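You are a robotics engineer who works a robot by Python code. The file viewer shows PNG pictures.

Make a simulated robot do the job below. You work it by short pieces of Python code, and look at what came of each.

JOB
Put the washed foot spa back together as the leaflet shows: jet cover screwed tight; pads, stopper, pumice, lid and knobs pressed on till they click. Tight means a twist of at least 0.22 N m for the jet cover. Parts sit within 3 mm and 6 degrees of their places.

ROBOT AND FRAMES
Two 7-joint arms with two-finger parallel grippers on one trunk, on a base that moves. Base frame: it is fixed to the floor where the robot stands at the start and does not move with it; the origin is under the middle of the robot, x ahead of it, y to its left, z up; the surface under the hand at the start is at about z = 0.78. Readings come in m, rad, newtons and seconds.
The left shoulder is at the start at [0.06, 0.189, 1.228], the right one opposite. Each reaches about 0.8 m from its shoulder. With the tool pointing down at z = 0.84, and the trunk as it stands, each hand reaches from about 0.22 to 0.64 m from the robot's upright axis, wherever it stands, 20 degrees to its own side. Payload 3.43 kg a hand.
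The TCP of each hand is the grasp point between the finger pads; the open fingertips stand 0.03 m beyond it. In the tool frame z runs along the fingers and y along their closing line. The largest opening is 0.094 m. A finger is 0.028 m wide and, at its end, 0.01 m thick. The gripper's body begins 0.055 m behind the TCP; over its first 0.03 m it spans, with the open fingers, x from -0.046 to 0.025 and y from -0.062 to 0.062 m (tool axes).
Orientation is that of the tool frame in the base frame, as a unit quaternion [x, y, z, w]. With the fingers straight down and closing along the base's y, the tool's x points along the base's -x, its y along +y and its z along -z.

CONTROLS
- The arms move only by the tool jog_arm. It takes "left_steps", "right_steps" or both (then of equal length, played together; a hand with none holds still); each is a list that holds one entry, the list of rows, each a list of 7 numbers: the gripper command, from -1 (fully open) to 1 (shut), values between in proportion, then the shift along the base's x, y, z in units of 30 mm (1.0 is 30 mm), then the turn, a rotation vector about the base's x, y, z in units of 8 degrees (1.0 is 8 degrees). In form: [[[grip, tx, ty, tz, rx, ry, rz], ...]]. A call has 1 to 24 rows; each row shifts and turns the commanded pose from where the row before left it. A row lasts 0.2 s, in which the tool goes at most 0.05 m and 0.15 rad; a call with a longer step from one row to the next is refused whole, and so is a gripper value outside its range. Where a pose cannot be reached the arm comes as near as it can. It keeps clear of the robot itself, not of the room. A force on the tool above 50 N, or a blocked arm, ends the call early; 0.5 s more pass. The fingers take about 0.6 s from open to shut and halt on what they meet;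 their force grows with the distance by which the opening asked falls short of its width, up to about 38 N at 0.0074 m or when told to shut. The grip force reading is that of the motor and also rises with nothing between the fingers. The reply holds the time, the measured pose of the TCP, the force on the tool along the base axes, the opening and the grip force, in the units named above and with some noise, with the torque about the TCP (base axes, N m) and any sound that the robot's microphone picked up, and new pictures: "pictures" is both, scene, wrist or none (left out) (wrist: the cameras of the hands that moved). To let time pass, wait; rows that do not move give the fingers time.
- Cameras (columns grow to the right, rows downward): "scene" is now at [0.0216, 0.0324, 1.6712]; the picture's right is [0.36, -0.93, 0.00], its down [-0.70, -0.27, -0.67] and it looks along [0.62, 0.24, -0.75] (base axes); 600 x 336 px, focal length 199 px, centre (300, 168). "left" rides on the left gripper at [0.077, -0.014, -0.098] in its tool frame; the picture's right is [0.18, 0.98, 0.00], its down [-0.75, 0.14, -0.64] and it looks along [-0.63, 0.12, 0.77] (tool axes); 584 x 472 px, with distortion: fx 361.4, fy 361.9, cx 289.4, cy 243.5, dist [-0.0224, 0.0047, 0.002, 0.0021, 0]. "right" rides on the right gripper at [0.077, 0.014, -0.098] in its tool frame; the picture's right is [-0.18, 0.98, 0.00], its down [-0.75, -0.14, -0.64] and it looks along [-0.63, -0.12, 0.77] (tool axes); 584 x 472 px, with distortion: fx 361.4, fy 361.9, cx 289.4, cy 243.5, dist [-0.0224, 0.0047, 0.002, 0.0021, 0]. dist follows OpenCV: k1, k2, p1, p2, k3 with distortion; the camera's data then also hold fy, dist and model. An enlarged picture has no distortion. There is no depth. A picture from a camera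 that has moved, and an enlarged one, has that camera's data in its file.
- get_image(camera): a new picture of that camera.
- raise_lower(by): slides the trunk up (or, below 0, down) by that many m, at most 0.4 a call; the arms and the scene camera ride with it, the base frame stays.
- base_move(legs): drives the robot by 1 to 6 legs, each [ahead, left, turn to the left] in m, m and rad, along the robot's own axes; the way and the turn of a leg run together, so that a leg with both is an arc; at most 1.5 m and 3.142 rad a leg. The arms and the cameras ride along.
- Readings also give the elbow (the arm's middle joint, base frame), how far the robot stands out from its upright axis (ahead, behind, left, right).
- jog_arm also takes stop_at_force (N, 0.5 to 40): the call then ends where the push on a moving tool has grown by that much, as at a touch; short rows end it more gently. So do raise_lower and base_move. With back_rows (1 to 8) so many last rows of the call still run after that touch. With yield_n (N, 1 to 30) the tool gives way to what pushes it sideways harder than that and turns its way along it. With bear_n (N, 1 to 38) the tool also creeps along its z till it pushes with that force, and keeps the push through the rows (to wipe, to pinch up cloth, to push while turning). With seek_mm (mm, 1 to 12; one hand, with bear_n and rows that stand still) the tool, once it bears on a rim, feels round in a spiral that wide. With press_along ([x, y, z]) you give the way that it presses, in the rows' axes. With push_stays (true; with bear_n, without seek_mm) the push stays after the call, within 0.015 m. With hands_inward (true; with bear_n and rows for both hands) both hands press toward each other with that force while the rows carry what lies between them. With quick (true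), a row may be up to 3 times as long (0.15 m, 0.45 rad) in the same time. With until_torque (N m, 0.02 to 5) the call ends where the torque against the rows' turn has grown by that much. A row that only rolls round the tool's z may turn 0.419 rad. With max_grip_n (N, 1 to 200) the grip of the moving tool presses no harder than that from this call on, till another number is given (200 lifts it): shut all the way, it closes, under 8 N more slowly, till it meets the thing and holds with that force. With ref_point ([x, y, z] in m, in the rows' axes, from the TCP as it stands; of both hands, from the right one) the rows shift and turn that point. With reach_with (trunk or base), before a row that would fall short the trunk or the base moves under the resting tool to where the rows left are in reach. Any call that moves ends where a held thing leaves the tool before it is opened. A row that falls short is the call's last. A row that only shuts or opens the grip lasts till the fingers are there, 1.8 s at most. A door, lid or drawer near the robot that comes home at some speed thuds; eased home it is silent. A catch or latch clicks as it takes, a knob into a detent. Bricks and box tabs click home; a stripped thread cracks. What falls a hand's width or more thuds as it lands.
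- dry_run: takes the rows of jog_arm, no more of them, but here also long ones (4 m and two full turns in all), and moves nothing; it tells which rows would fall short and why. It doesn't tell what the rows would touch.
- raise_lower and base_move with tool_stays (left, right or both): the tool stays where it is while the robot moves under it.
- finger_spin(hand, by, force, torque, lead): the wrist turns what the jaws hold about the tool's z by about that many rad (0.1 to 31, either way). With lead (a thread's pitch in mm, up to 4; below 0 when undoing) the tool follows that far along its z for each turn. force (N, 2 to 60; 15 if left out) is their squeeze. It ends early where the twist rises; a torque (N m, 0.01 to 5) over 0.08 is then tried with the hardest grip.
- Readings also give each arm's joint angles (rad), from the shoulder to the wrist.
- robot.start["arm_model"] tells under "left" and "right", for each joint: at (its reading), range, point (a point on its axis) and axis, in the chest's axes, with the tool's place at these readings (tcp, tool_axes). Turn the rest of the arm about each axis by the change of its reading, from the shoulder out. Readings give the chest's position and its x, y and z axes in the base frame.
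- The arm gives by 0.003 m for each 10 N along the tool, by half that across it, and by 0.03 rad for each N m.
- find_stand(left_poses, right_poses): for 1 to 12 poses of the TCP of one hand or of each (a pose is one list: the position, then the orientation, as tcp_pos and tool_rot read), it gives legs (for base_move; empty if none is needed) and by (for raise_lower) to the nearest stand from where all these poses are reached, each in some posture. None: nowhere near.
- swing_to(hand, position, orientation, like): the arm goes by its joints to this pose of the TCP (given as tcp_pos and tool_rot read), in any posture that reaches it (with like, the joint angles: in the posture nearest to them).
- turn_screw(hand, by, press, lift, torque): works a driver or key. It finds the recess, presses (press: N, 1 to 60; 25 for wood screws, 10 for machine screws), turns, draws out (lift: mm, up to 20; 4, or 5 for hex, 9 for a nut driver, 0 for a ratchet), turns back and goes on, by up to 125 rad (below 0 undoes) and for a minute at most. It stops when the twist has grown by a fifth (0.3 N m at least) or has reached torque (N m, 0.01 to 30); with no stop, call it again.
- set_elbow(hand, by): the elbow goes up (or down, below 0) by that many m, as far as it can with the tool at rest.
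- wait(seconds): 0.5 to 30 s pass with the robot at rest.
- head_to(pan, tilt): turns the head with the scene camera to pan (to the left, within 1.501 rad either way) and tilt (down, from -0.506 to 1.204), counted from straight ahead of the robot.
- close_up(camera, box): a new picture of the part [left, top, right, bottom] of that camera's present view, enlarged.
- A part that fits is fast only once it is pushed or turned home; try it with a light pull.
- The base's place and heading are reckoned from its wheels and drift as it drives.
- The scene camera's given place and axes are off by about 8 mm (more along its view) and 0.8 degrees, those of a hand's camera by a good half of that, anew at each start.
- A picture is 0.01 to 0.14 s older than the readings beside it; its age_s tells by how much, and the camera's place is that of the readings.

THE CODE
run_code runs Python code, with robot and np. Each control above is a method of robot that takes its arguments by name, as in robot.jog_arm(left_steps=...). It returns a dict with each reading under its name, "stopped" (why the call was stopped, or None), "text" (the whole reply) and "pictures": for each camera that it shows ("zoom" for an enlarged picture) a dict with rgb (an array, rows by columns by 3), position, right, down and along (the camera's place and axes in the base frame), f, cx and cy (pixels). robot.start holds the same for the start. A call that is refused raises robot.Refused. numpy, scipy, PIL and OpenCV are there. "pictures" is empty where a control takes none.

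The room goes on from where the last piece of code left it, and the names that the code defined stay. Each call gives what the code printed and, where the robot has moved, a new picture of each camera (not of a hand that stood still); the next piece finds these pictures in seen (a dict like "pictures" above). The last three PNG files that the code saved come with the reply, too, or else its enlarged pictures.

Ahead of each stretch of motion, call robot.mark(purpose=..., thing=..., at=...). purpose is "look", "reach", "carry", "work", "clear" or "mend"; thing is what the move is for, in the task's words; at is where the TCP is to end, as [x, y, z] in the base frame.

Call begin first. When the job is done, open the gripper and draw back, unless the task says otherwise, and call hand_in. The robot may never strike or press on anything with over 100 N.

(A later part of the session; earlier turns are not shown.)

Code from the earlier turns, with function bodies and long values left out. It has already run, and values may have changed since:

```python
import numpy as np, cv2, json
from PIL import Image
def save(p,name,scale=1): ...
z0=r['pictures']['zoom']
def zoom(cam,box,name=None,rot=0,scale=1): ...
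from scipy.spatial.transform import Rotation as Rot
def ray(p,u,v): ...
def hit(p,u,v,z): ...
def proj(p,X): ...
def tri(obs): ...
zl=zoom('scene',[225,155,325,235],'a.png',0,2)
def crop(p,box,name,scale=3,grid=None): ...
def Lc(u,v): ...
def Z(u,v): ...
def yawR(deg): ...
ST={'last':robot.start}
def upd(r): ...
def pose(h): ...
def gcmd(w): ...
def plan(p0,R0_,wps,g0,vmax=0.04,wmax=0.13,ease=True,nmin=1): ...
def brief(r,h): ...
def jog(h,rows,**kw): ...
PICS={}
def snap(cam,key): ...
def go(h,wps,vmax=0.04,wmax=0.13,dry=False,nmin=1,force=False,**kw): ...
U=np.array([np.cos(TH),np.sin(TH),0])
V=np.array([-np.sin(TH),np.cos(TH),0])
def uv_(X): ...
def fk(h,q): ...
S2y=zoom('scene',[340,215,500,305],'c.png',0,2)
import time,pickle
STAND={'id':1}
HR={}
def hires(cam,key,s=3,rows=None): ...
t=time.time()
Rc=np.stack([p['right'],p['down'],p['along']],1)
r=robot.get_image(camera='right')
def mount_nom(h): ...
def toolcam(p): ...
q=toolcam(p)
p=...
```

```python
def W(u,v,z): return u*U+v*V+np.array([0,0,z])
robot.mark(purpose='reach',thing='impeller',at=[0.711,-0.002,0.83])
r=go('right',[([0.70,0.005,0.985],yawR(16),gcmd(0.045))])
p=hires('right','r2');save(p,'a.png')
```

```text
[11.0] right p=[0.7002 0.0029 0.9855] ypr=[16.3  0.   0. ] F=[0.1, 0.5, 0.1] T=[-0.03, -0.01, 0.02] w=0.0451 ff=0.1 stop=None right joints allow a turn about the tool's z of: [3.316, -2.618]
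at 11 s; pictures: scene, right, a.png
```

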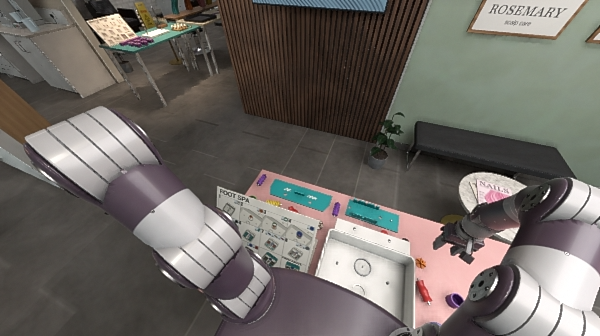

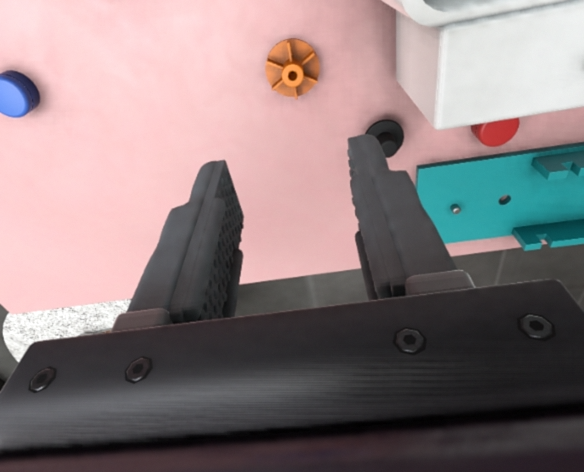

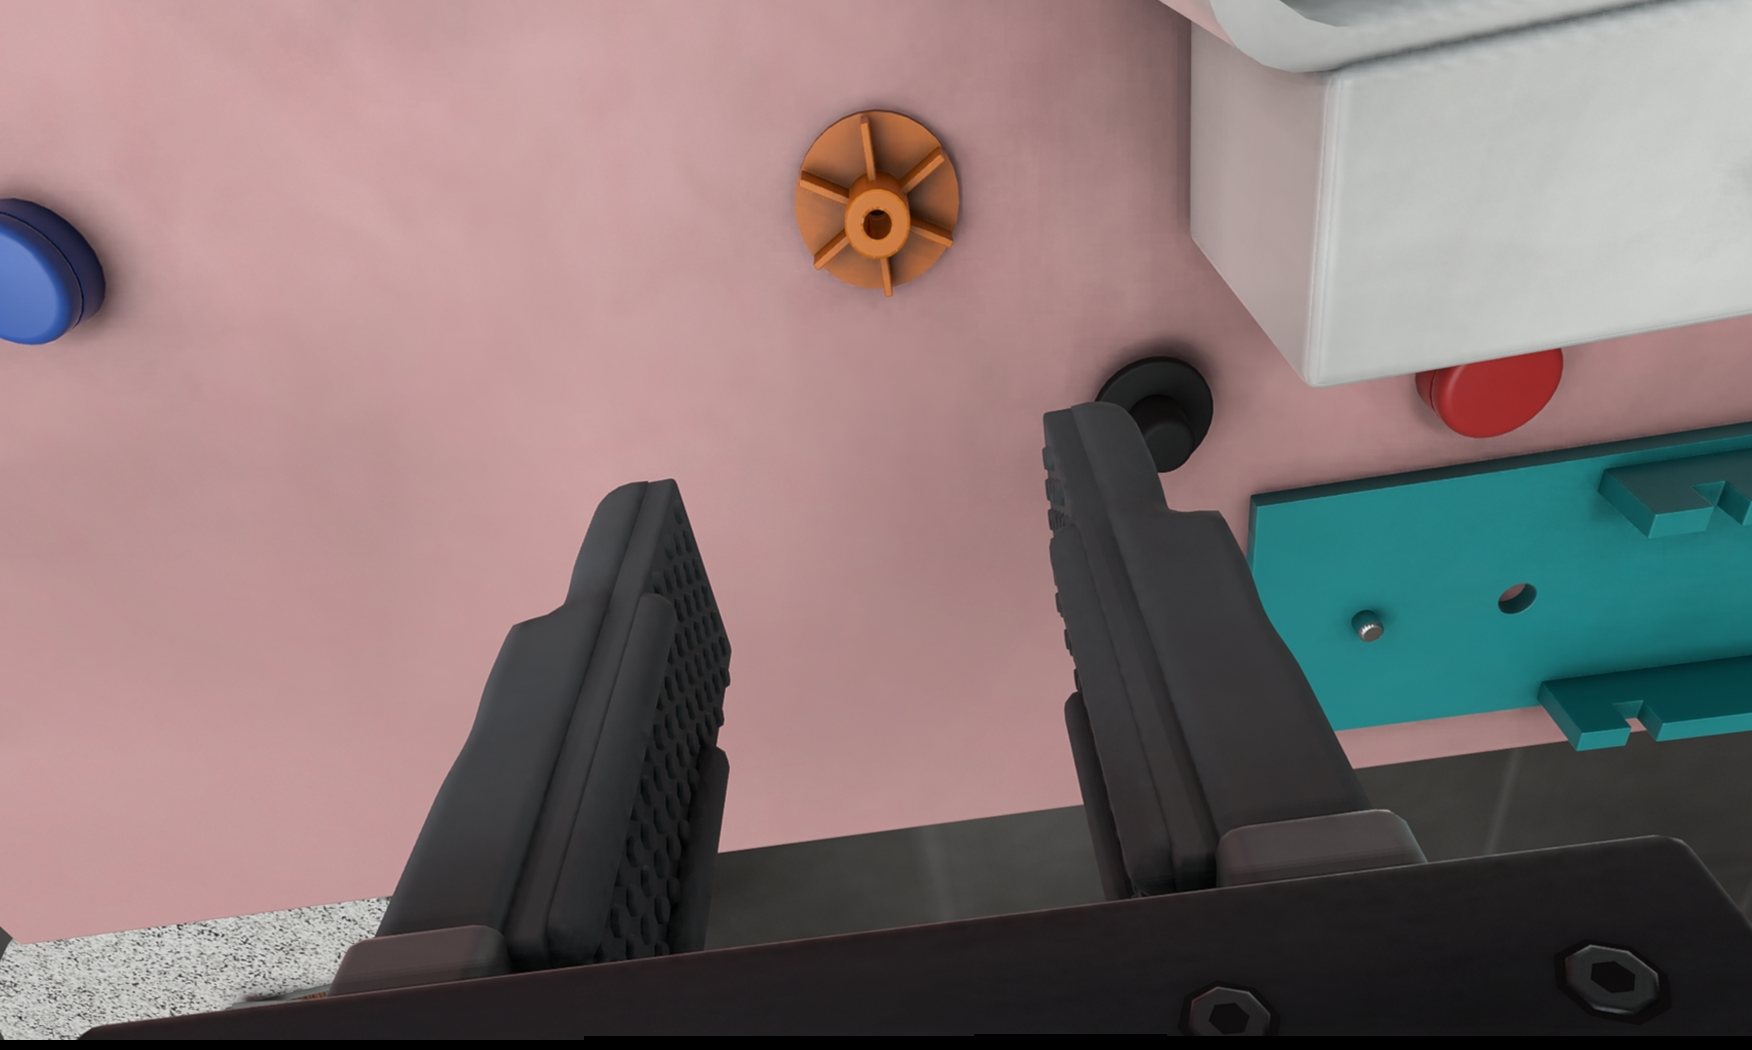

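```python
from scipy.optimize import least_squares
from PIL import ImageDraw
OBS=[];FOBS=[]
def marks(items,name,half=30,sc=5,cols=5):
    tiles=[]
    for it in items:
        key,u,v=it[0],it[-2],it[-1]
        img=HR[key]['rgb'];M=np.array([[sc,0,half*sc-u*sc],[0,sc,half*sc-v*sc]],float)
        t=cv2.warpAffine(img,M,(2*half*sc,2*half*sc),flags=cv2.INTER_CUBIC).astype(np.float32)
        lo,hi=np.percentile(t,1),np.percentile(t,99.5);t=np.clip((t-lo)/(hi-lo+1)*235+10,0,255).astype(np.uint8).copy()
        c=half*sc
        for k in range(-half,half+1,5):
            if k: cv2.circle(t,(c+k*sc,c),1,(255,255,0),-1);cv2.circle(t,(c,c+k*sc),1,(255,255,0),-1)
        cv2.circle(t,(c,c),2,(255,0,0),-1);cv2.putText(t,' '.join(str(x) for x in it),(3,14),0,0.45,(0,255,0),1);tiles.append(t)
    while len(tiles)%cols: tiles.append(np.zeros_like(tiles[0]))
    Image.fromarray(np.vstack([np.hstack(tiles[i:i+cols]) for i in range(0,len(tiles),cols)])).save(name)
o=[('r1','imp',382.5,569),('r2','imp',877,224),('r1','p1pin',810,796),('r2','p1pin',1371,631),('r1','p1h1',912,776),('r2','p1h1',1517,598),('r1','p1c1',710,717),('r2','p1c1',1255,506),
('r1','p1r1',938,743),('r2','p1r1',1654,517),('r1','p1r2',959,881),('r2','p1r2',1578,750)]
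f=[('r1',-1,'tip',494,513),('r1',-1,'tipb',567,680),('r1',1,'tip',1250,378),('r2',-1,'tip',674,479),('r2',-1,'tipb',731,652),('r2',1,'tip',1044,414),('r1',-1,'sh',302,659),('r1',1,'sh',1478,469),('r2',-1,'sh',513,626),('r2',1,'sh',1218,512)]
marks(o,'a.png',cols=4);marks(f,'b.png')
```

```text
at 11 s; pictures: a.png, b.png
```

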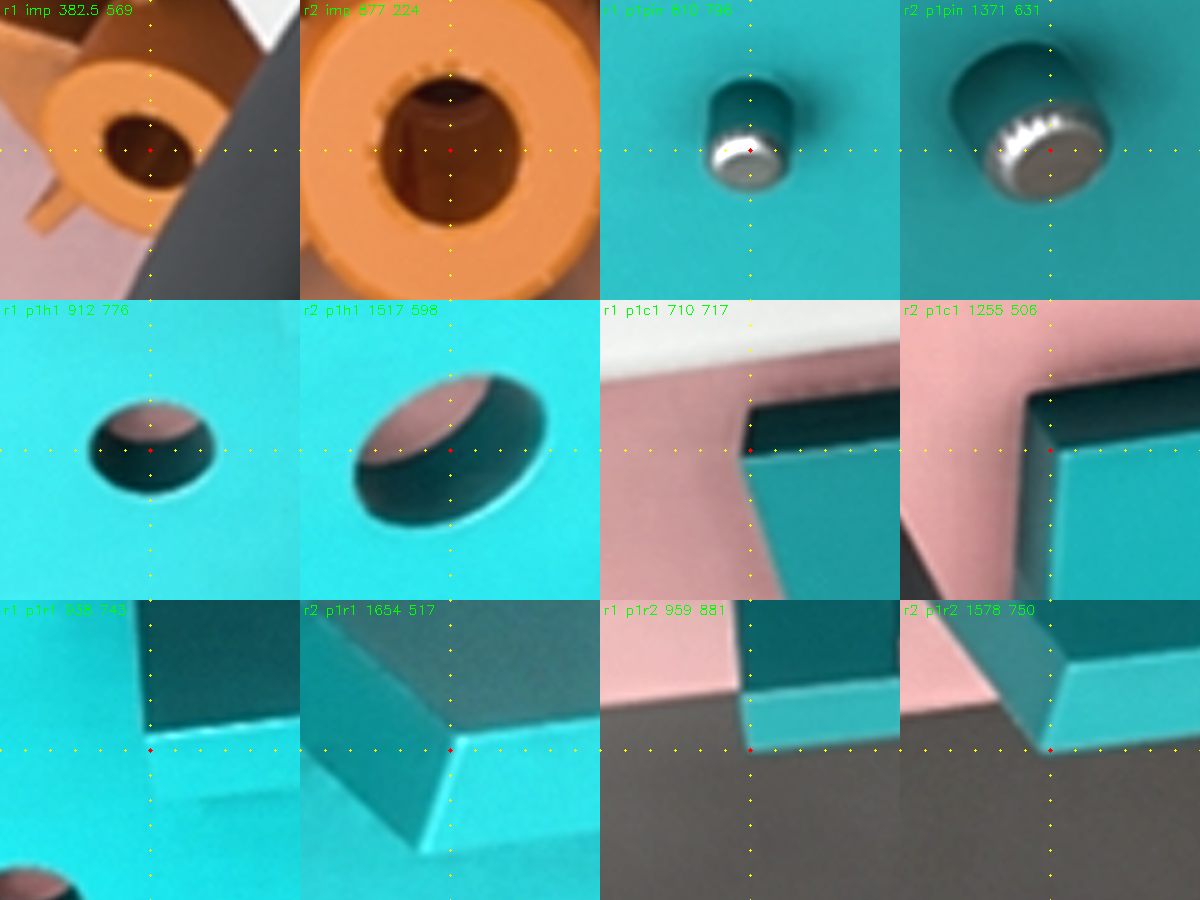

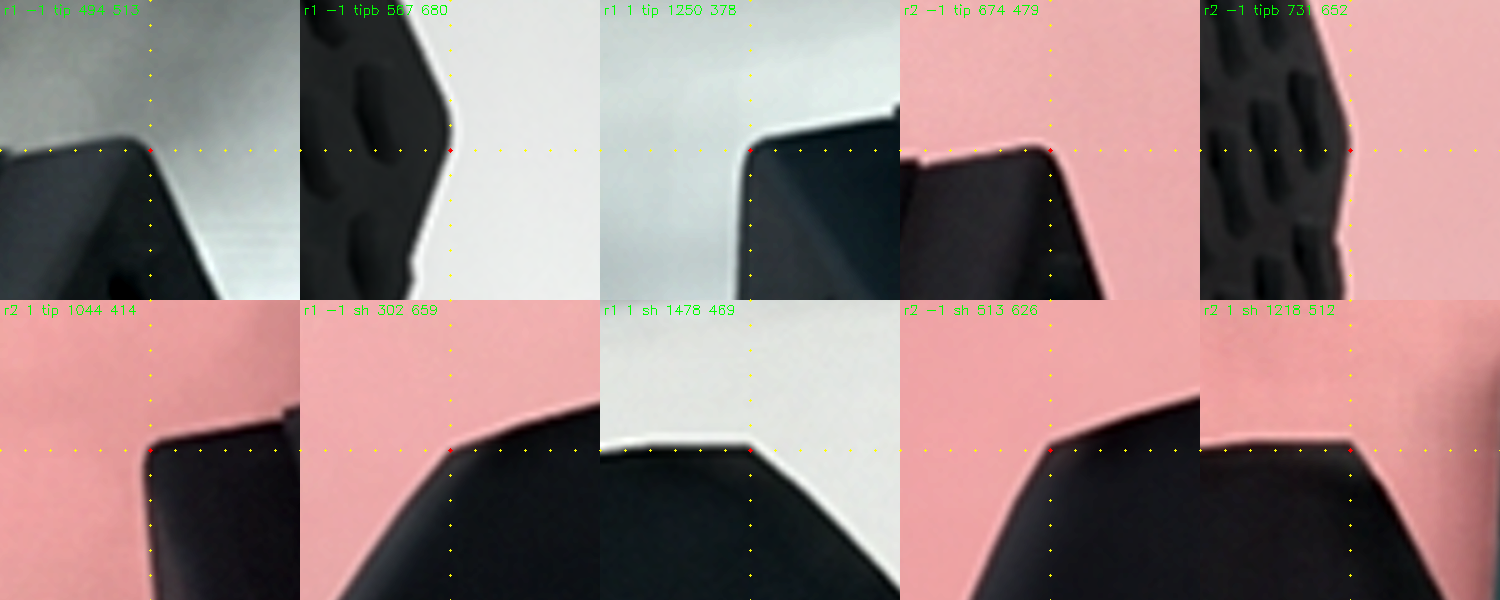

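```python
OBS=[('r1','imp',382.2,569.4),('r2','imp',877.1,224.2),('r1','p1pin',809.6,799.6),('r2','p1pin',1372.2,634),('r1','p1h1',912.4,775.6),('r2','p1h1',1517,598.2),('r1','p1c1',708.2,719),('r2','p1c1',1256.6,506.4),
('r1','p1r1',937,740.3),('r2','p1r1',1655.4,514.4),('r1','p1r2',958.6,881.6),('r2','p1r2',1576.6,750.8)]
FOBS=[('r1',-1,'tip',492.8,509.8),('r1',-1,'tipb',568,675.6),('r1',1,'tip',1248.8,376.2),('r2',-1,'tip',674,477.4),('r2',-1,'tipb',731.4,648),('r2',1,'tip',1042.2,412.6),('r1',-1,'sh',302.2,659),('r1',1,'sh',1477.8,467.8),('r2',-1,'sh',513,624.6),('r2',1,'sh',1218.3,510.4)]
CAL={'left':np.zeros(6),'right':np.zeros(6),'scene':np.zeros(6)}
SOFF={};PN={};PT={};FP=np.array([0.014,0.0,0.03,0.014,0.016,0.01])
PRI={}  # name -> (xyz with nan for free, sigma)
def Mof(p): return np.stack([p['right'],p['down'],p['along']],1)
def toolpose(p):
    t,M=mount_nom(p['cam']);R=Mof(p)@M.T
    return np.array(p['position'])-R@t,R
def camtool(h,c=None):
    c=CAL[h] if c is None else c; t,M=mount_nom(h)
    return t+c[:3],Rot.from_rotvec(c[3:]).as_matrix()@M
def campose(p,c=None,pn=None):
    h=p['cam'];c=CAL[h] if c is None else c
    if h=='scene':
        M=Mof(p);return np.array(p['position'])+M@c[:3],M@Rot.from_rotvec(c[3:]).as_matrix()
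    tp,R=toolpose(p)
    if pn is not None: tp=tp+pn[:3];R=Rot.from_rotvec(pn[3:]).as_matrix()@R
    t,M=camtool(h,c);return tp+R@t,R@M
def C(key,usepn=True):
    p=HR[key] if isinstance(key,str) else key;q=dict(p);o,M=campose(p,None,PN.get(p.get('key')) if usepn else None);q['position']=o;q['right'],q['down'],q['along']=M.T;return q
def CT(key):
    p=HR[key] if isinstance(key,str) else key;q=dict(p);o,M=camtool(p['cam']);q['position']=o;q['right'],q['down'],q['along']=M.T;return q
def tostand(X,s,so=None):
    so=SOFF.get(s,np.zeros(3)) if so is None else so;c=np.array([0.5,0.2,0]);d=X-c;cs,sn=np.cos(so[2]),np.sin(so[2])
    return c+np.array([cs*d[0]-sn*d[1]+so[0],sn*d[0]+cs*d[1]+so[1],d[2]])
def pp(p,o,M,X):
    c=M.T@(X-o);return np.array([p['cx']+p['f']*c[0]/c[2],p['cy']+p['f']*c[1]/c[2]])
def ba(verbose=True,show=()):
    global FP
    from scipy.sparse import lil_matrix
    cnt={}
    for k,n,u,v in OBS: cnt.setdefault(n,[]).append((k,u,v))
    names=[n for n in cnt if len(cnt[n])>1 or n in PRI];obs=[o for o in OBS if o[1] in names]
    keys=sorted({o[0] for o in obs});stands=sorted({HR[k]['stand'] for k in keys}-{1})
    for n in names:
        if n not in PT: PT[n]=tri([(C(k),u,v) for k,u,v in cnt[n]])[0] if len(cnt[n])>1 else hit(C(cnt[n][0][0]),*cnt[n][0][1:],0.79)
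    idx={};x0=[];sg=[];mu=[]
    def add(n,val,m,s): idx[n]=slice(len(x0),len(x0)+len(val));x0.extend(val);mu.extend(m);sg.extend(s)
    for h in ['left','right']: add(h,CAL[h],[0]*6,[0.003]*3+[0.006]*3)
    add('scene',CAL['scene'],[0]*6,[0.006]*3+[0.01]*3)
    add('FP',FP,[0.014,0,0.03,0.014,0.016,0.01],[0.001,0.001,0.001,0.003,0.01,0.02])
    for k in keys: add('k'+k,PN.get(k,np.zeros(6)),[0]*6,[0.0004]*3+[0.001]*3)
    for s in stands: add('s%d'%s,SOFF.get(s,np.zeros(3)),[0]*3,[0.01,0.01,0.015])
    for n in names:
        m,s=PRI.get(n,([np.nan]*3,1));m=np.array(m,float);add('p'+n,PT[n],np.where(np.isnan(m),PT[n],m),np.where(np.isnan(m),10,s))
    x0=np.array(x0);mu=np.array(mu);sg=np.array(sg)
    def res(x):
        cp={k:campose(HR[k],x[idx[HR[k]['cam']]],x[idx['k'+k]]) for k in keys};out=[]
        for k,n,u,v in obs:
            p=HR[k];X=x[idx['p'+n]]
            if p['stand']!=1: X=tostand(X,0,x[idx['s%d'%p['stand']]])
            out.append((pp(p,*cp[k],X)-[u,v])/0.8)
        a,b,c,d,e,f_=x[idx['FP']];ct={h:camtool(h,x[idx[h]]) for h in ['left','right']}
        for k,s,n,u,v in FOBS:
            p=HR[k];w=p['w']/2
            X={'tip':[a,s*(w+b),c],'tipb':[-a,s*(w+b),c],'sh':[d,s*(w+e),f_]}[n]
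            out.append((pp(p,*ct[p['cam']],np.array(X))-[u,v])/1.2)
        return np.r_[np.concatenate(out),(x-mu)/sg]
    s=least_squares(res,x0,x_scale=np.minimum(sg,0.005),loss='soft_l1',f_scale=2.5);x=s.x
    cov=np.sqrt(np.diag(np.linalg.inv(s.jac.T@s.jac)))
    for h in CAL: CAL[h]=x[idx[h]]
    FP=x[idx['FP']]
    for k in keys: PN[k]=x[idx['k'+k]]
    for st in stands: SOFF[st]=x[idx['s%d'%st]]
    for n in names: PT[n]=x[idx['p'+n]]
    r=res(x)[:2*(len(obs)+len(FOBS))].reshape(-1,2)
    if verbose:
        for h in CAL: print(h,np.round(CAL[h]*1000,2),'+-',np.round(cov[idx[h]]*1000,2))
        print('FP',FP,'rms',np.sqrt((r**2).mean()),'stands',SOFF)
        for o_,e in zip(obs+FOBS,r):
            if np.abs(e).max()>2: print(' big',o_,np.round(e,1))
        for n in names:
            if show=='all' or n in show: print(n,PT[n],np.round(cov[idx['p'+n]]*1000,1))
        print('pose noise mm/mrad',{k:list(np.round(PN[k]*1000,1)) for k in keys if np.abs(PN[k][:3]).max()>0.0006 or np.abs(PN[k][3:]).max()>0.0015})
ba(show='all')
```

```text
left [0. 0. 0. 0. 0. 0.] +- [3. 3. 3. 6. 6. 6.]
right [-4.95 -1.49  2.64 -0.12 -4.98  1.45] +- [0.65 0.39 1.12 2.42 4.3  1.52]
scene [ 0.  0.  0.  0.  0. -0.] +- [ 6.  6.  6. 10. 10. 10.]
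FP [0.0136 0.0006 0.0297 0.014  0.0143 0.0003] rms 0.2540468422302134 stands {}
imp [0.7044 0.0054 0.799 ] [1.  0.7 1.9]
p1pin [0.8144 0.1774 0.7936] [1.3 1.  2. ]
p1h1 [0.8019 0.2239 0.7852] [1.3 1.1 2. ]
p1c1 [0.7777 0.1292 0.785 ] [1.2 0.9 1.9]
p1r1 [0.7554 0.2272 0.8133] [1.1 1.  1.8]
p1r2 [0.8404 0.25   0.8138] [1.4 1.1 2. ]
pose noise mm/mrad {}
at 11 s; pictures: none, as the robot has not moved
```

```python
from scipy.ndimage import map_coordinates
def circ3(c,r,ang,n=None):
    n=np.array([0,0,1.]) if n is None else np.array(n,float)/np.linalg.norm(n)
    e1=np.cross([0,1,0],n) if abs(n[1])<0.9 else np.cross(n,[0,0,1]);e1/=np.linalg.norm(e1);e2=np.cross(n,e1)
    return np.array(c)+r*(np.outer(np.cos(ang),e1)+np.outer(np.sin(ang),e2))
def edges(p,c,r,arc=(0,360),win=6,N=72,n=None):
    ang=np.radians(np.linspace(arc[0],arc[1],N,endpoint=False));a=proj(p,circ3(c,r,ang,n));t=proj(p,circ3(c,r,ang+0.01,n))-a
    nn=np.stack([t[:,1],-t[:,0]],1);nn/=np.linalg.norm(nn,axis=1)[:,None]
    img=cv2.GaussianBlur(p['rgb'].astype(np.float32),(0,0),0.8);s=np.arange(-win,win+0.01,0.25);out=[]
    for ai,ni in zip(a,nn):
        xy=ai+np.outer(s,ni)
        if xy.min()<1 or xy[:,0].max()>img.shape[1]-2 or xy[:,1].max()>img.shape[0]-2: continue
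        pr=np.stack([map_coordinates(img[...,k],[xy[:,1],xy[:,0]],order=1) for k in range(3)],1)
        g=np.linalg.norm(pr[4:]-pr[:-4],axis=1)*np.exp(-0.5*(s[2:-2]/(win*0.9))**2);i=g.argmax()
        if 0<i<len(g)-1 and g[i]>1.5: out.append(ai+s[i+2]*ni)
    return np.array(out)
def fitc(p,c,r,arc=(0,360),win=6,fixr=False,fixz=True,iters=3,q=False):
    """horizontal circle; fixz: height known, else radius known"""
    c=np.array(c,float)
    for it in range(iters):
        E=edges(p,c,r,arc,win if it==0 else max(2.5,win/(it+1)))
        ds=np.array([ray(p,*e)[1] for e in E]);o=np.array(p['position'])
        def res(x):
            z=c[2] if fixz else x[2];rr=r if (fixr or not fixz) else x[2]
            X=o+ds*((z-o[2])/ds[:,2])[:,None];return (np.linalg.norm(X[:,:2]-x[:2],axis=1)-rr)*1000
        s=least_squares(res,[c[0],c[1],r if fixz else c[2]],loss='cauchy',f_scale=0.12,x_scale=0.001);c[:2]=s.x[:2]
        if fixz and not fixr: r=s.x[2]
        if not fixz: c[2]=s.x[2]
    e=np.abs(res(s.x))
    if not q: print('circle',c,'r %.4f'%r,'n',len(E),'inl %.2f'%(e<0.2).mean(),'px',np.round(proj(p,c)[0],1))
    return c,r
def over(p,name,circles=(),lines=(),box=None,sc=2,pad=60,gain=True):
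    L=[proj(p,circ3(c[0],c[1],np.linspace(0,2*np.pi,73),c[2] if len(c)>2 else None)) for c in circles]+[proj(p,l) for l in lines]
    if box is None:
        A=np.vstack(L);box=[A[:,0].min()-pad,A[:,1].min()-pad,A[:,0].max()+pad,A[:,1].max()+pad]
    box=[int(max(0,box[0])),int(max(0,box[1])),int(min(p['rgb'].shape[1],box[2])),int(min(p['rgb'].shape[0],box[3]))]
    sc=min(sc,1500/(box[2]-box[0]),1100/(box[3]-box[1]))
    t=cv2.warpAffine(p['rgb'],np.array([[sc,0,-box[0]*sc],[0,sc,-box[1]*sc]],float),(int((box[2]-box[0])*sc),int((box[3]-box[1])*sc)),flags=cv2.INTER_CUBIC)
    if gain:
        lo,hi=np.percentile(t,0.5),np.percentile(t,99.8);t=(np.clip((t.astype(np.float32)-lo)/(hi-lo+1),0,1)**0.75*255).astype(np.uint8).copy()
    cols=[(255,0,0),(0,255,0),(0,90,255),(255,255,0),(255,0,255),(0,255,255)]
    for i,l in enumerate(L):
        q=((l-box[:2])*sc*16).astype(np.int32)
        if i<len(circles):
            for a in q[::2]: cv2.circle(t,tuple(map(int,a)),20,cols[i%6],-1,cv2.LINE_AA,4)
        else: cv2.polylines(t,[q],False,cols[i%6],1,cv2.LINE_AA,4)
    Image.fromarray(t).save(name);print(name,'box',box,'sc %.2f'%sc)
p=C('r2');c=PT['imp']
hub=fitc(p,c,0.008);hole=fitc(p,c,0.0036);disc=fitc(p,[c[0],c[1],0.782],0.021,arc=(-110,110),win=10)
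over(p,'a.png',[hub,hole,disc,([c[0],c[1],0.790],0.020)],sc=4)
p=C('r1');c=hit(p,938,130,0.794);so=fitc(p,c,0.033,win=12);si=fitc(p,c,0.029,win=12)
over(p,'b.png',[so,si,([c[0],c[1],0.785],0.0025),([c[0],c[1],0.805],0.0025)],sc=3)
```

```text
circle [0.7044 0.0054 0.799 ] r 0.0080 n 71 inl 0.89 px [877.  224.2]
circle [0.7045 0.0054 0.799 ] r 0.0035 n 72 inl 1.00 px [877.  224.3]
circle [0.7042 0.0054 0.782 ] r 0.0210 n 68 inl 0.91 px [876.4 204.1]
a.png box [734, 51, 1018, 355] sc 3.62
circle [0.5354 0.1981 0.794 ] r 0.0330 n 49 inl 0.53 px [944.7 135.9]
circle [0.535  0.1954 0.794 ] r 0.0296 n 67 inl 0.67 px [936.1 133.1]
b.png box [774, 0, 1115, 311] sc 3.00
at 11 s; pictures: a.png, b.png
```

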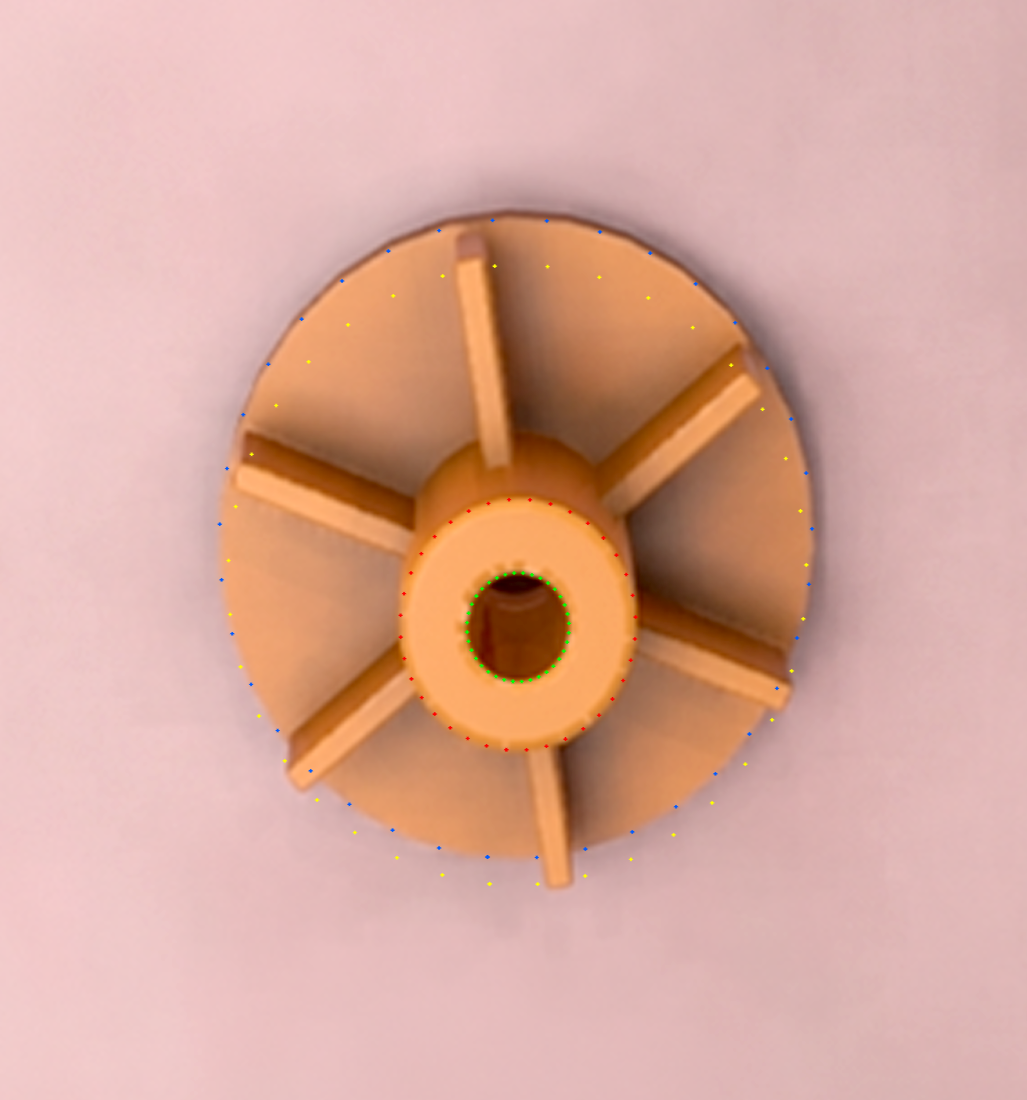

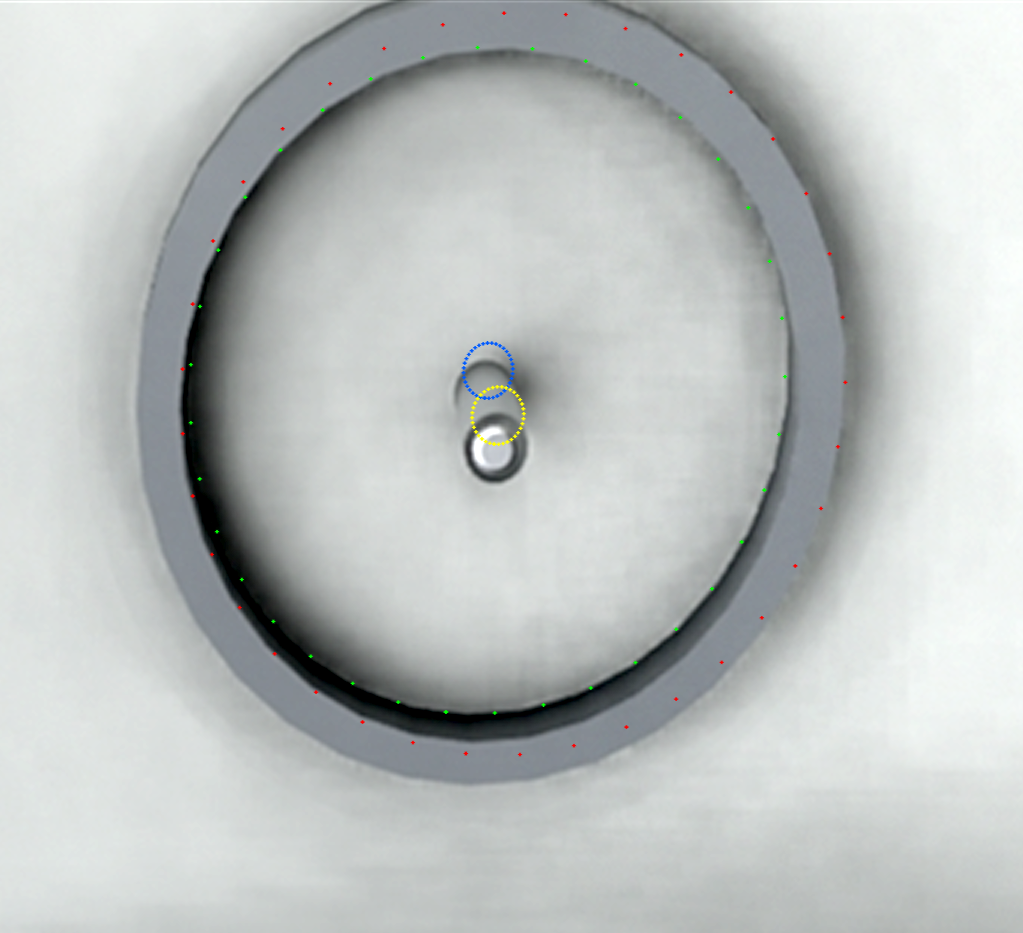

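```python
X,e=tri([(C('r1'),560,718),(C('r2'),1312,386)]);print(X,uv_(X),e)
for k,uv in [('r2',(1335,72)),('r2',(1215,20)),('r2',(1270,65)),('r1',(122,0)),('r1',(390,505)),('r1',(530,578)),('r1',(1535,420)),('r1',(1730,0))]:
    print(k,uv,uv_(hit(C(k),*uv,X[2])))
for k,uv in [('r2',(1192,237)),('r2',(1190,20))]: print(k,uv,uv_(hit(C(k),*uv,0.78)))
print(uv_(PT['imp']))
```

```text
[0.7047 0.0896 0.8774] [ 0.7019 -0.1093  0.8774] [0.0, 0.0]
r2 (1335, 72) [ 0.6482 -0.1096  0.8774]
r2 (1215, 20) [ 0.6373 -0.1289  0.8774]
r2 (1270, 65) [ 0.6452 -0.12    0.8774]
r1 (122, 0) [ 0.495  -0.1309  0.8774]
r1 (390, 505) [ 0.618  -0.1292  0.8774]
r1 (530, 578) [ 0.6483 -0.0988  0.8774]
r1 (1535, 420) [0.6482 0.1883 0.8774]
r1 (1730, 0) [0.5554 0.209  0.8774]
r2 (1192, 237) [ 0.7019 -0.1102  0.78  ]
r2 (1190, 20) [ 0.6528 -0.1109  0.78  ]
[ 0.6783 -0.1901  0.799 ]
at 11 s; pictures: none, as the robot has not moved
```

```python
c=PT['imp']
r=go('right',[([c[0],c[1]-0.0003,0.88],yawR(16),gcmd(0.032)),([c[0],c[1]-0.0003,0.845],None,None)],vmax=0.035)
r=go('right',[([c[0],c[1]-0.0003,0.8218],yawR(16),None)],vmax=0.01,stop_at_force=6)
p=hires('right','r3');save(p,'a.png');print(toolpose(p)[0])
```

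```text
[12.8] right p=[0.7044 0.006  0.8451] ypr=[15.9  0.1  0.1] F=[-0.5, -0.1, -0.4] T=[-0.02, -0.04, -0.01] w=0.0323 ff=0.2 stop=None right joints allow a turn about the tool's z of: [3.316, -2.618]
[14.2] right p=[0.7036 0.0049 0.8208] ypr=[15.7  0.1  0.1] F=[0.8, -0.6, 0.5] T=[-0.03, 0.04, 0.03] w=0.0323 ff=0.0 stop=None right joints allow a turn about the tool's z of: [3.316, -2.618]
[0.7063 0.0061 0.8217]
at 14 s; pictures: scene, right, a.png
```

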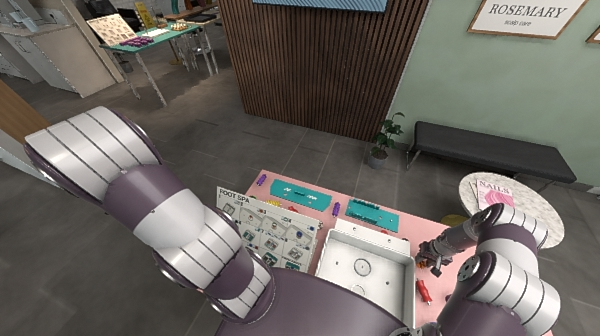

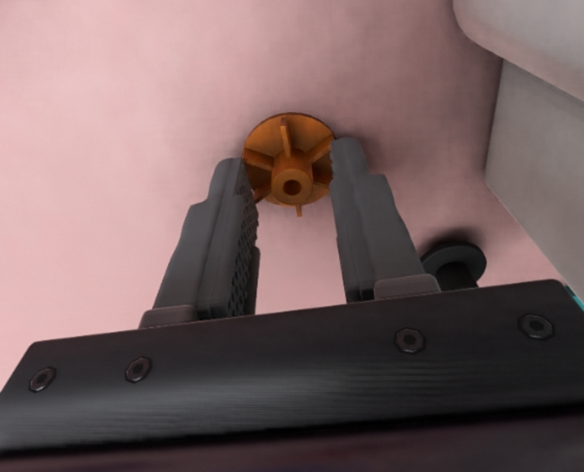

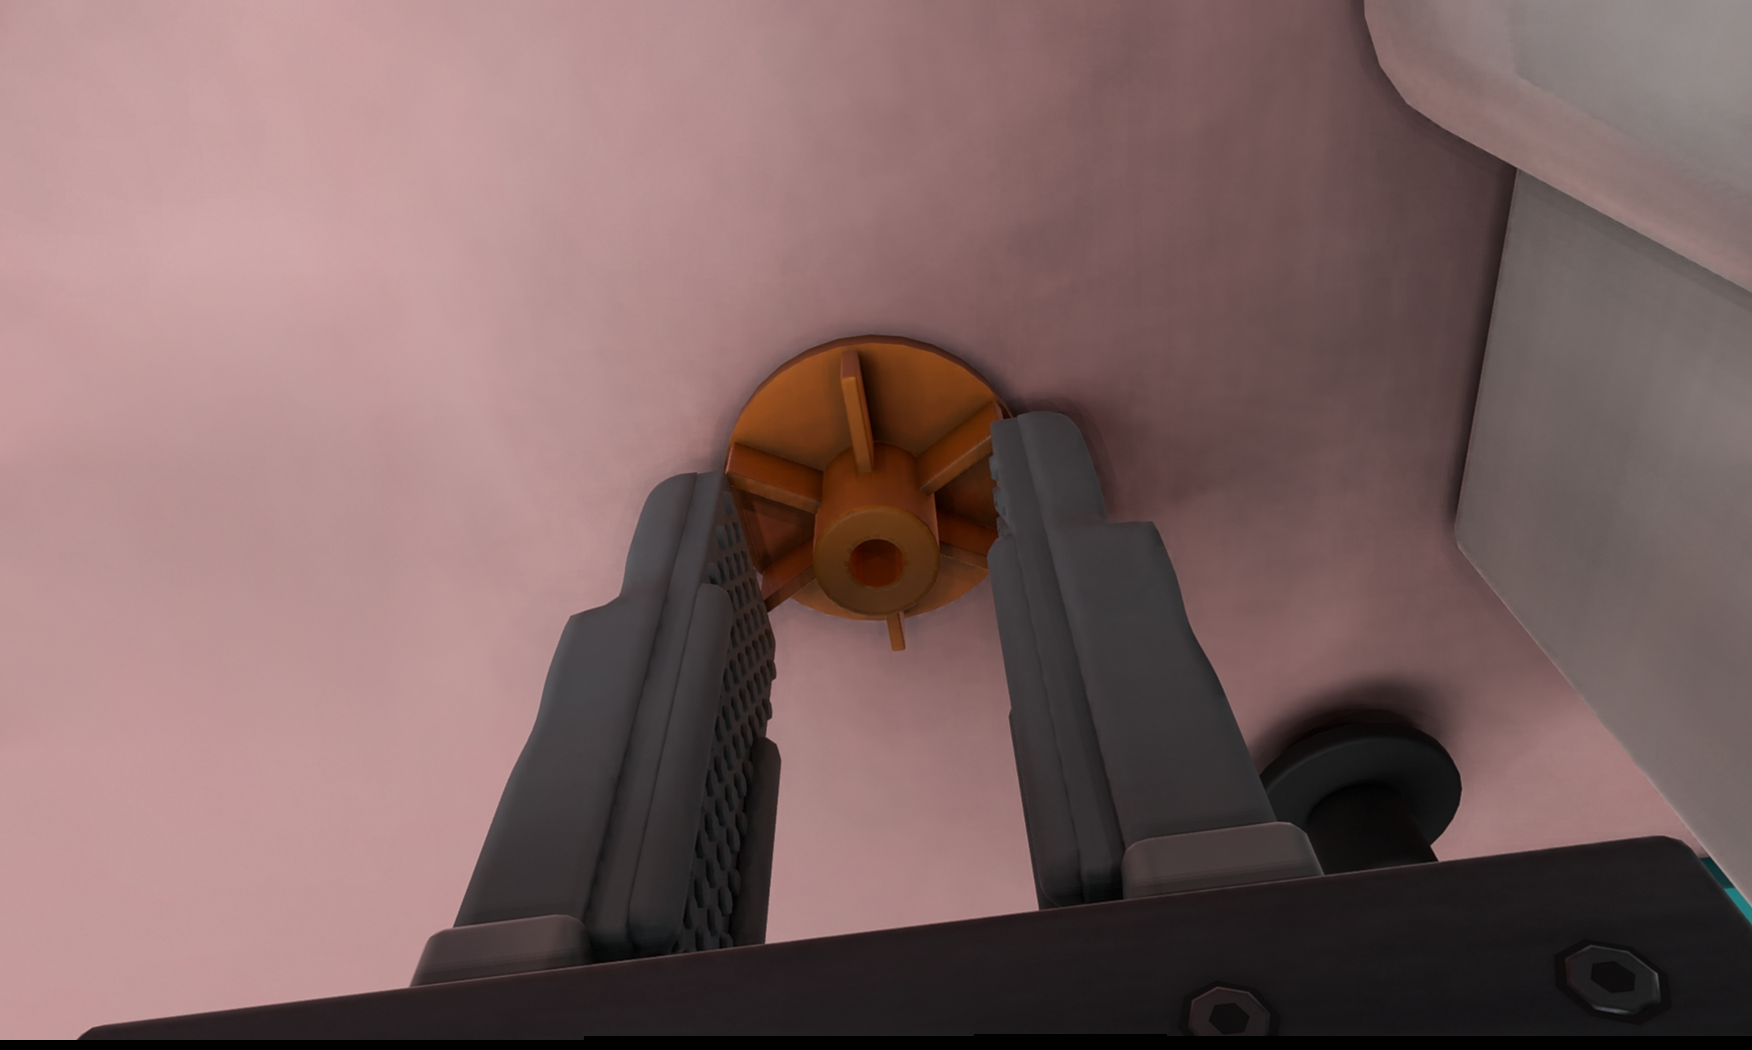

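```python
MS={'left':[],'right':[]}
def pose(h,raw=False):
    r=ST['last'];tp,tR=np.array(r[h+'_tcp_pos'],float),Rot.from_quat(r[h+'_tool_rot'])
    p=dict(robot.get_image(camera=h)['pictures'][h]);p['cam']=h;t,R=toolpose(p)
    if not MS[h] or MS[h][-1][0]!=r['time_s']: MS[h].append((r['time_s'],R.T@(tp-t),(Rot.from_matrix(R).inv()*tR).as_rotvec()))
    return t,Rot.from_matrix(R)
p=C('r3');c,r_=fitc(p,hit(p,876,563,0.799),0.0035)
OBS.append(('r3','imp',*proj(p,c)[0]))
ba(show='all')
q=CT('r3');c,r_=fitc(q,hit(q,876,563,0.023),0.0035);fitc(q,c,0.008);fitc(q,c,0.008,fixz=False)
```

```text
circle [0.7054 0.0062 0.799 ] r 0.0035 n 72 inl 1.00 px [876. 563.]
left [0. 0. 0. 0. 0. 0.] +- [3. 3. 3. 6. 6. 6.]
right [-4.48 -1.63  2.8  -1.   -8.43  1.08] +- [0.49 0.3  1.1  1.86 2.64 1.32]
scene [-0. -0.  0.  0. -0.  0.] +- [ 6.  6.  6. 10. 10. 10.]
FP [0.0136 0.0006 0.0297 0.0141 0.0143 0.0003] rms 0.25326597571167236 stands {}
imp [0.7049 0.006  0.7997] [0.9 0.4 1.7]
p1pin [0.8148 0.1778 0.7948] [1.2 0.9 1.6]
p1h1 [0.8022 0.2243 0.7865] [1.1 1.  1.6]
p1c1 [0.7781 0.1296 0.786 ] [1.1 0.7 1.6]
p1r1 [0.7557 0.2276 0.8144] [0.9 0.9 1.5]
p1r2 [0.8407 0.2503 0.8152] [1.2 1.  1.6]
pose noise mm/mrad {}
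circle [0.0006 0.0003 0.023 ] r 0.0035 n 72 inl 1.00 px [876. 563.]
circle [0.0007 0.0003 0.023 ] r 0.0080 n 71 inl 0.93 px [876.2 562.6]
circle [0.0009 0.0003 0.0226] r 0.0080 n 71 inl 0.93 px [876.2 562.5]
at 14 s; pictures: none, as the robot has not moved
```

```python
def grip(h,g,n=1,**kw): return jog(h,[[g,0,0,0,0,0,0]]*n,**kw)
robot.mark(purpose='carry',thing='impeller',at=[0.535,0.196,0.827])
r=grip('right',1.0,max_grip_n=20)
r=go('right',[([0.704,0.005,0.93],None),([0.68,0.035,0.97],None),([0.58,0.15,0.97],None),([0.535,0.196,0.925],yawR(16))])
p=hires('right','r4');save(p,'a.png');print(toolpose(p)[0])
```

```text
[15.5] right p=[0.7034 0.0047 0.8212] ypr=[15.7 -0.2 -0. ] F=[-0.4, -0.1, -0.1] T=[0.01, 0.03, -0.01] w=0.0146 ff=17.4 stop=None right joints allow a turn about the tool's z of: [3.316, -2.618]
[18.3] right p=[0.5324 0.1948 0.9254] ypr=[15.7 -0.2 -0. ] F=[0.5, -0.6, -0.3] T=[0.03, 0.02, 0.0] w=0.0145 ff=17.1 stop=None right joints allow a turn about the tool's z of: [5.585, -6.109]
[0.5342 0.1963 0.9248]
at 18 s; pictures: scene, right, a.png
```

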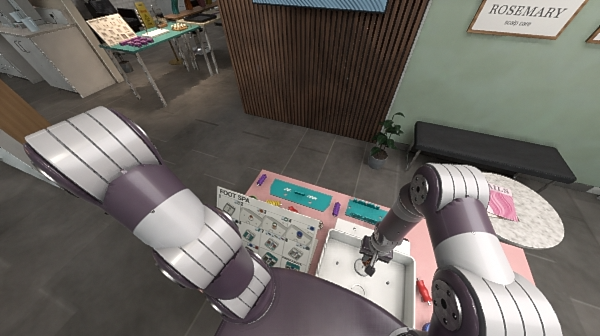

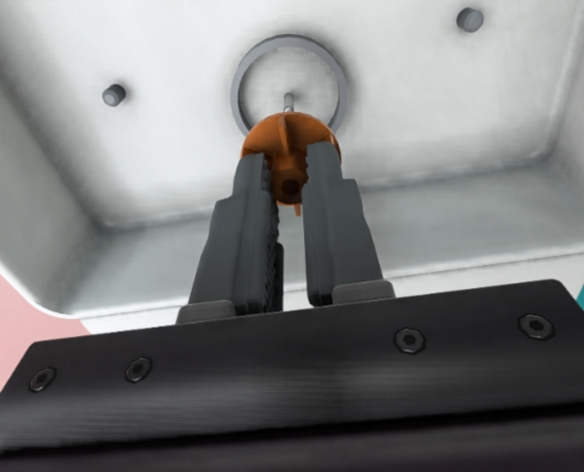

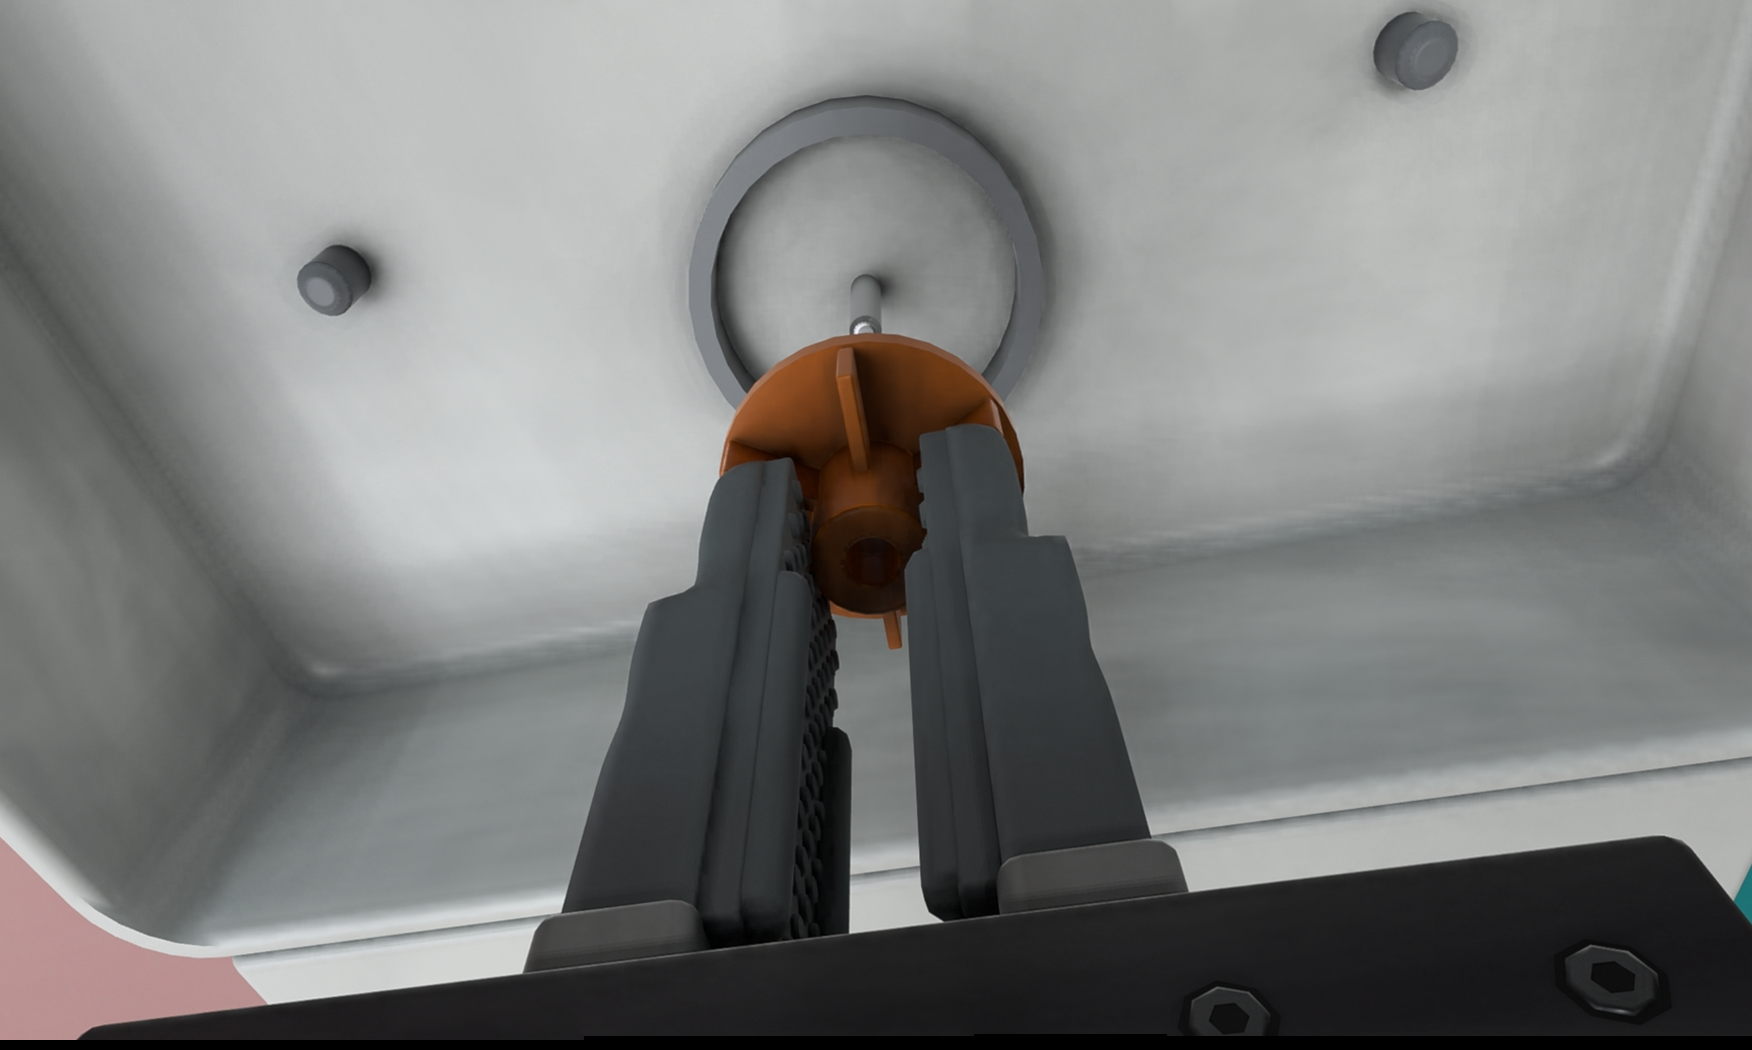

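```python
o=[('r1','pin',938.5,151),('r4','pin',864,330),('r1','pegFR',578,120),('r4','pegFR',321,292),('r4','pegFL',1428,52),('r4','pinbase',867,290),('r1','pinbase',936,131),('r4','hole',874,562),('r3','hole',876,563),('r1','shR',766,653)]
marks(o,'a.png')
for h in MS:
    if MS[h]: print(h,np.mean([m[1] for m in MS[h]],0),np.std([m[1] for m in MS[h]],0),np.mean([m[2] for m in MS[h]],0))
print(ST['last']['right_joint angles'])
```

```text
right [ 0.0022 -0.0005  0.0007] [0.     0.0004 0.0012] [-0.0019 -0.0004 -0.0004]
[-0.278, 0.464, 0.728, 1.918, -0.058, 0.028, 0.351]
at 18 s; pictures: a.png
```

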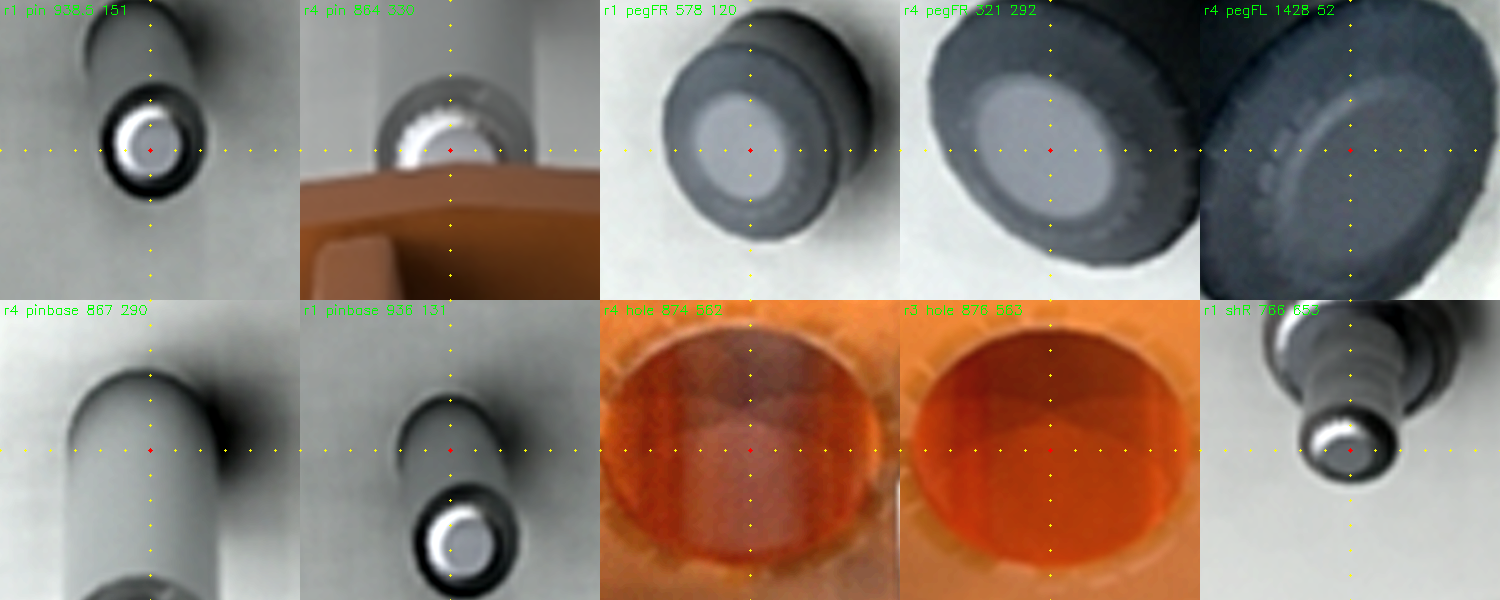

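```python
OBS+=[('r1','pin',939.3,150),('r4','pin',864.8,332),('r1','pinbase',936,130.7),('r4','pinbase',865.2,289.3),('r1','pegFR',576.2,119.1),('r4','pegFR',320,291),('r4','pegFL',1431,53.5),('r1','shR',765.5,654)]
ba(show='all')
q=CT('r4');hc,r_=fitc(q,hit(q,873,562,0.0227),0.0035)
tp,R=toolpose(HR['r4']);print('hole in world',tp+R@hc, 'bottom',tp+R@(hc+[0,0,0.019]))
p=C('r4');c=PT['pinbase'].copy();c[2]+=0.008
so=fitc(p,c,0.0355,arc=(-120,120),win=8);si=fitc(p,c,0.031,arc=(90,270),win=8);over(p,'a.png',[(c,0.0355),(c,0.031),(PT['pinbase'],0.0355)],sc=3)
```

```text
left [0. 0. 0. 0. 0. 0.] +- [3. 3. 3. 6. 6. 6.]
right [-4.51 -1.6   2.8  -0.82 -8.25  1.16] +- [0.47 0.29 1.1  1.79 2.52 1.29]
scene [-0. -0.  0. -0. -0. -0.] +- [ 6.  6.  6. 10. 10. 10.]
FP [0.0136 0.0006 0.0297 0.0141 0.0143 0.0003] rms 0.22669137048135343 stands {}
imp [0.7047 0.006  0.7999] [0.8 0.3 1.6]
p1pin [0.8147 0.1776 0.7949] [1.1 0.8 1.6]
p1h1 [0.8021 0.2241 0.7866] [1.  0.9 1.6]
p1c1 [0.7779 0.1295 0.7861] [1.  0.6 1.6]
p1r1 [0.7556 0.2274 0.8144] [0.8 0.7 1.5]
p1r2 [0.8405 0.2501 0.8152] [1.1 0.9 1.6]
pin [0.5341 0.1949 0.8225] [0.9 0.4 2.9]
pinbase [0.5336 0.1949 0.8014] [1.  0.5 3.4]
pegFR [0.5393 0.0929 0.812 ] [0.7 0.8 2.1]
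pose noise mm/mrad {}
circle [ 0.0009 -0.0001  0.0227] r 0.0036 n 68 inl 0.93 px [872.6 562.8]
hole in world [0.5335 0.1959 0.9021] bottom [0.5336 0.1958 0.8831]
circle [0.5328 0.195  0.8094] r 0.0357 n 49 inl 0.65 px [866.1 299.4]
circle [0.5316 0.2074 0.8094] r 0.0169 n 32 inl 0.75 px [931.4 298.8]
a.png box [618, 22, 1111, 533] sc 2.15
at 18 s; pictures: a.png
```

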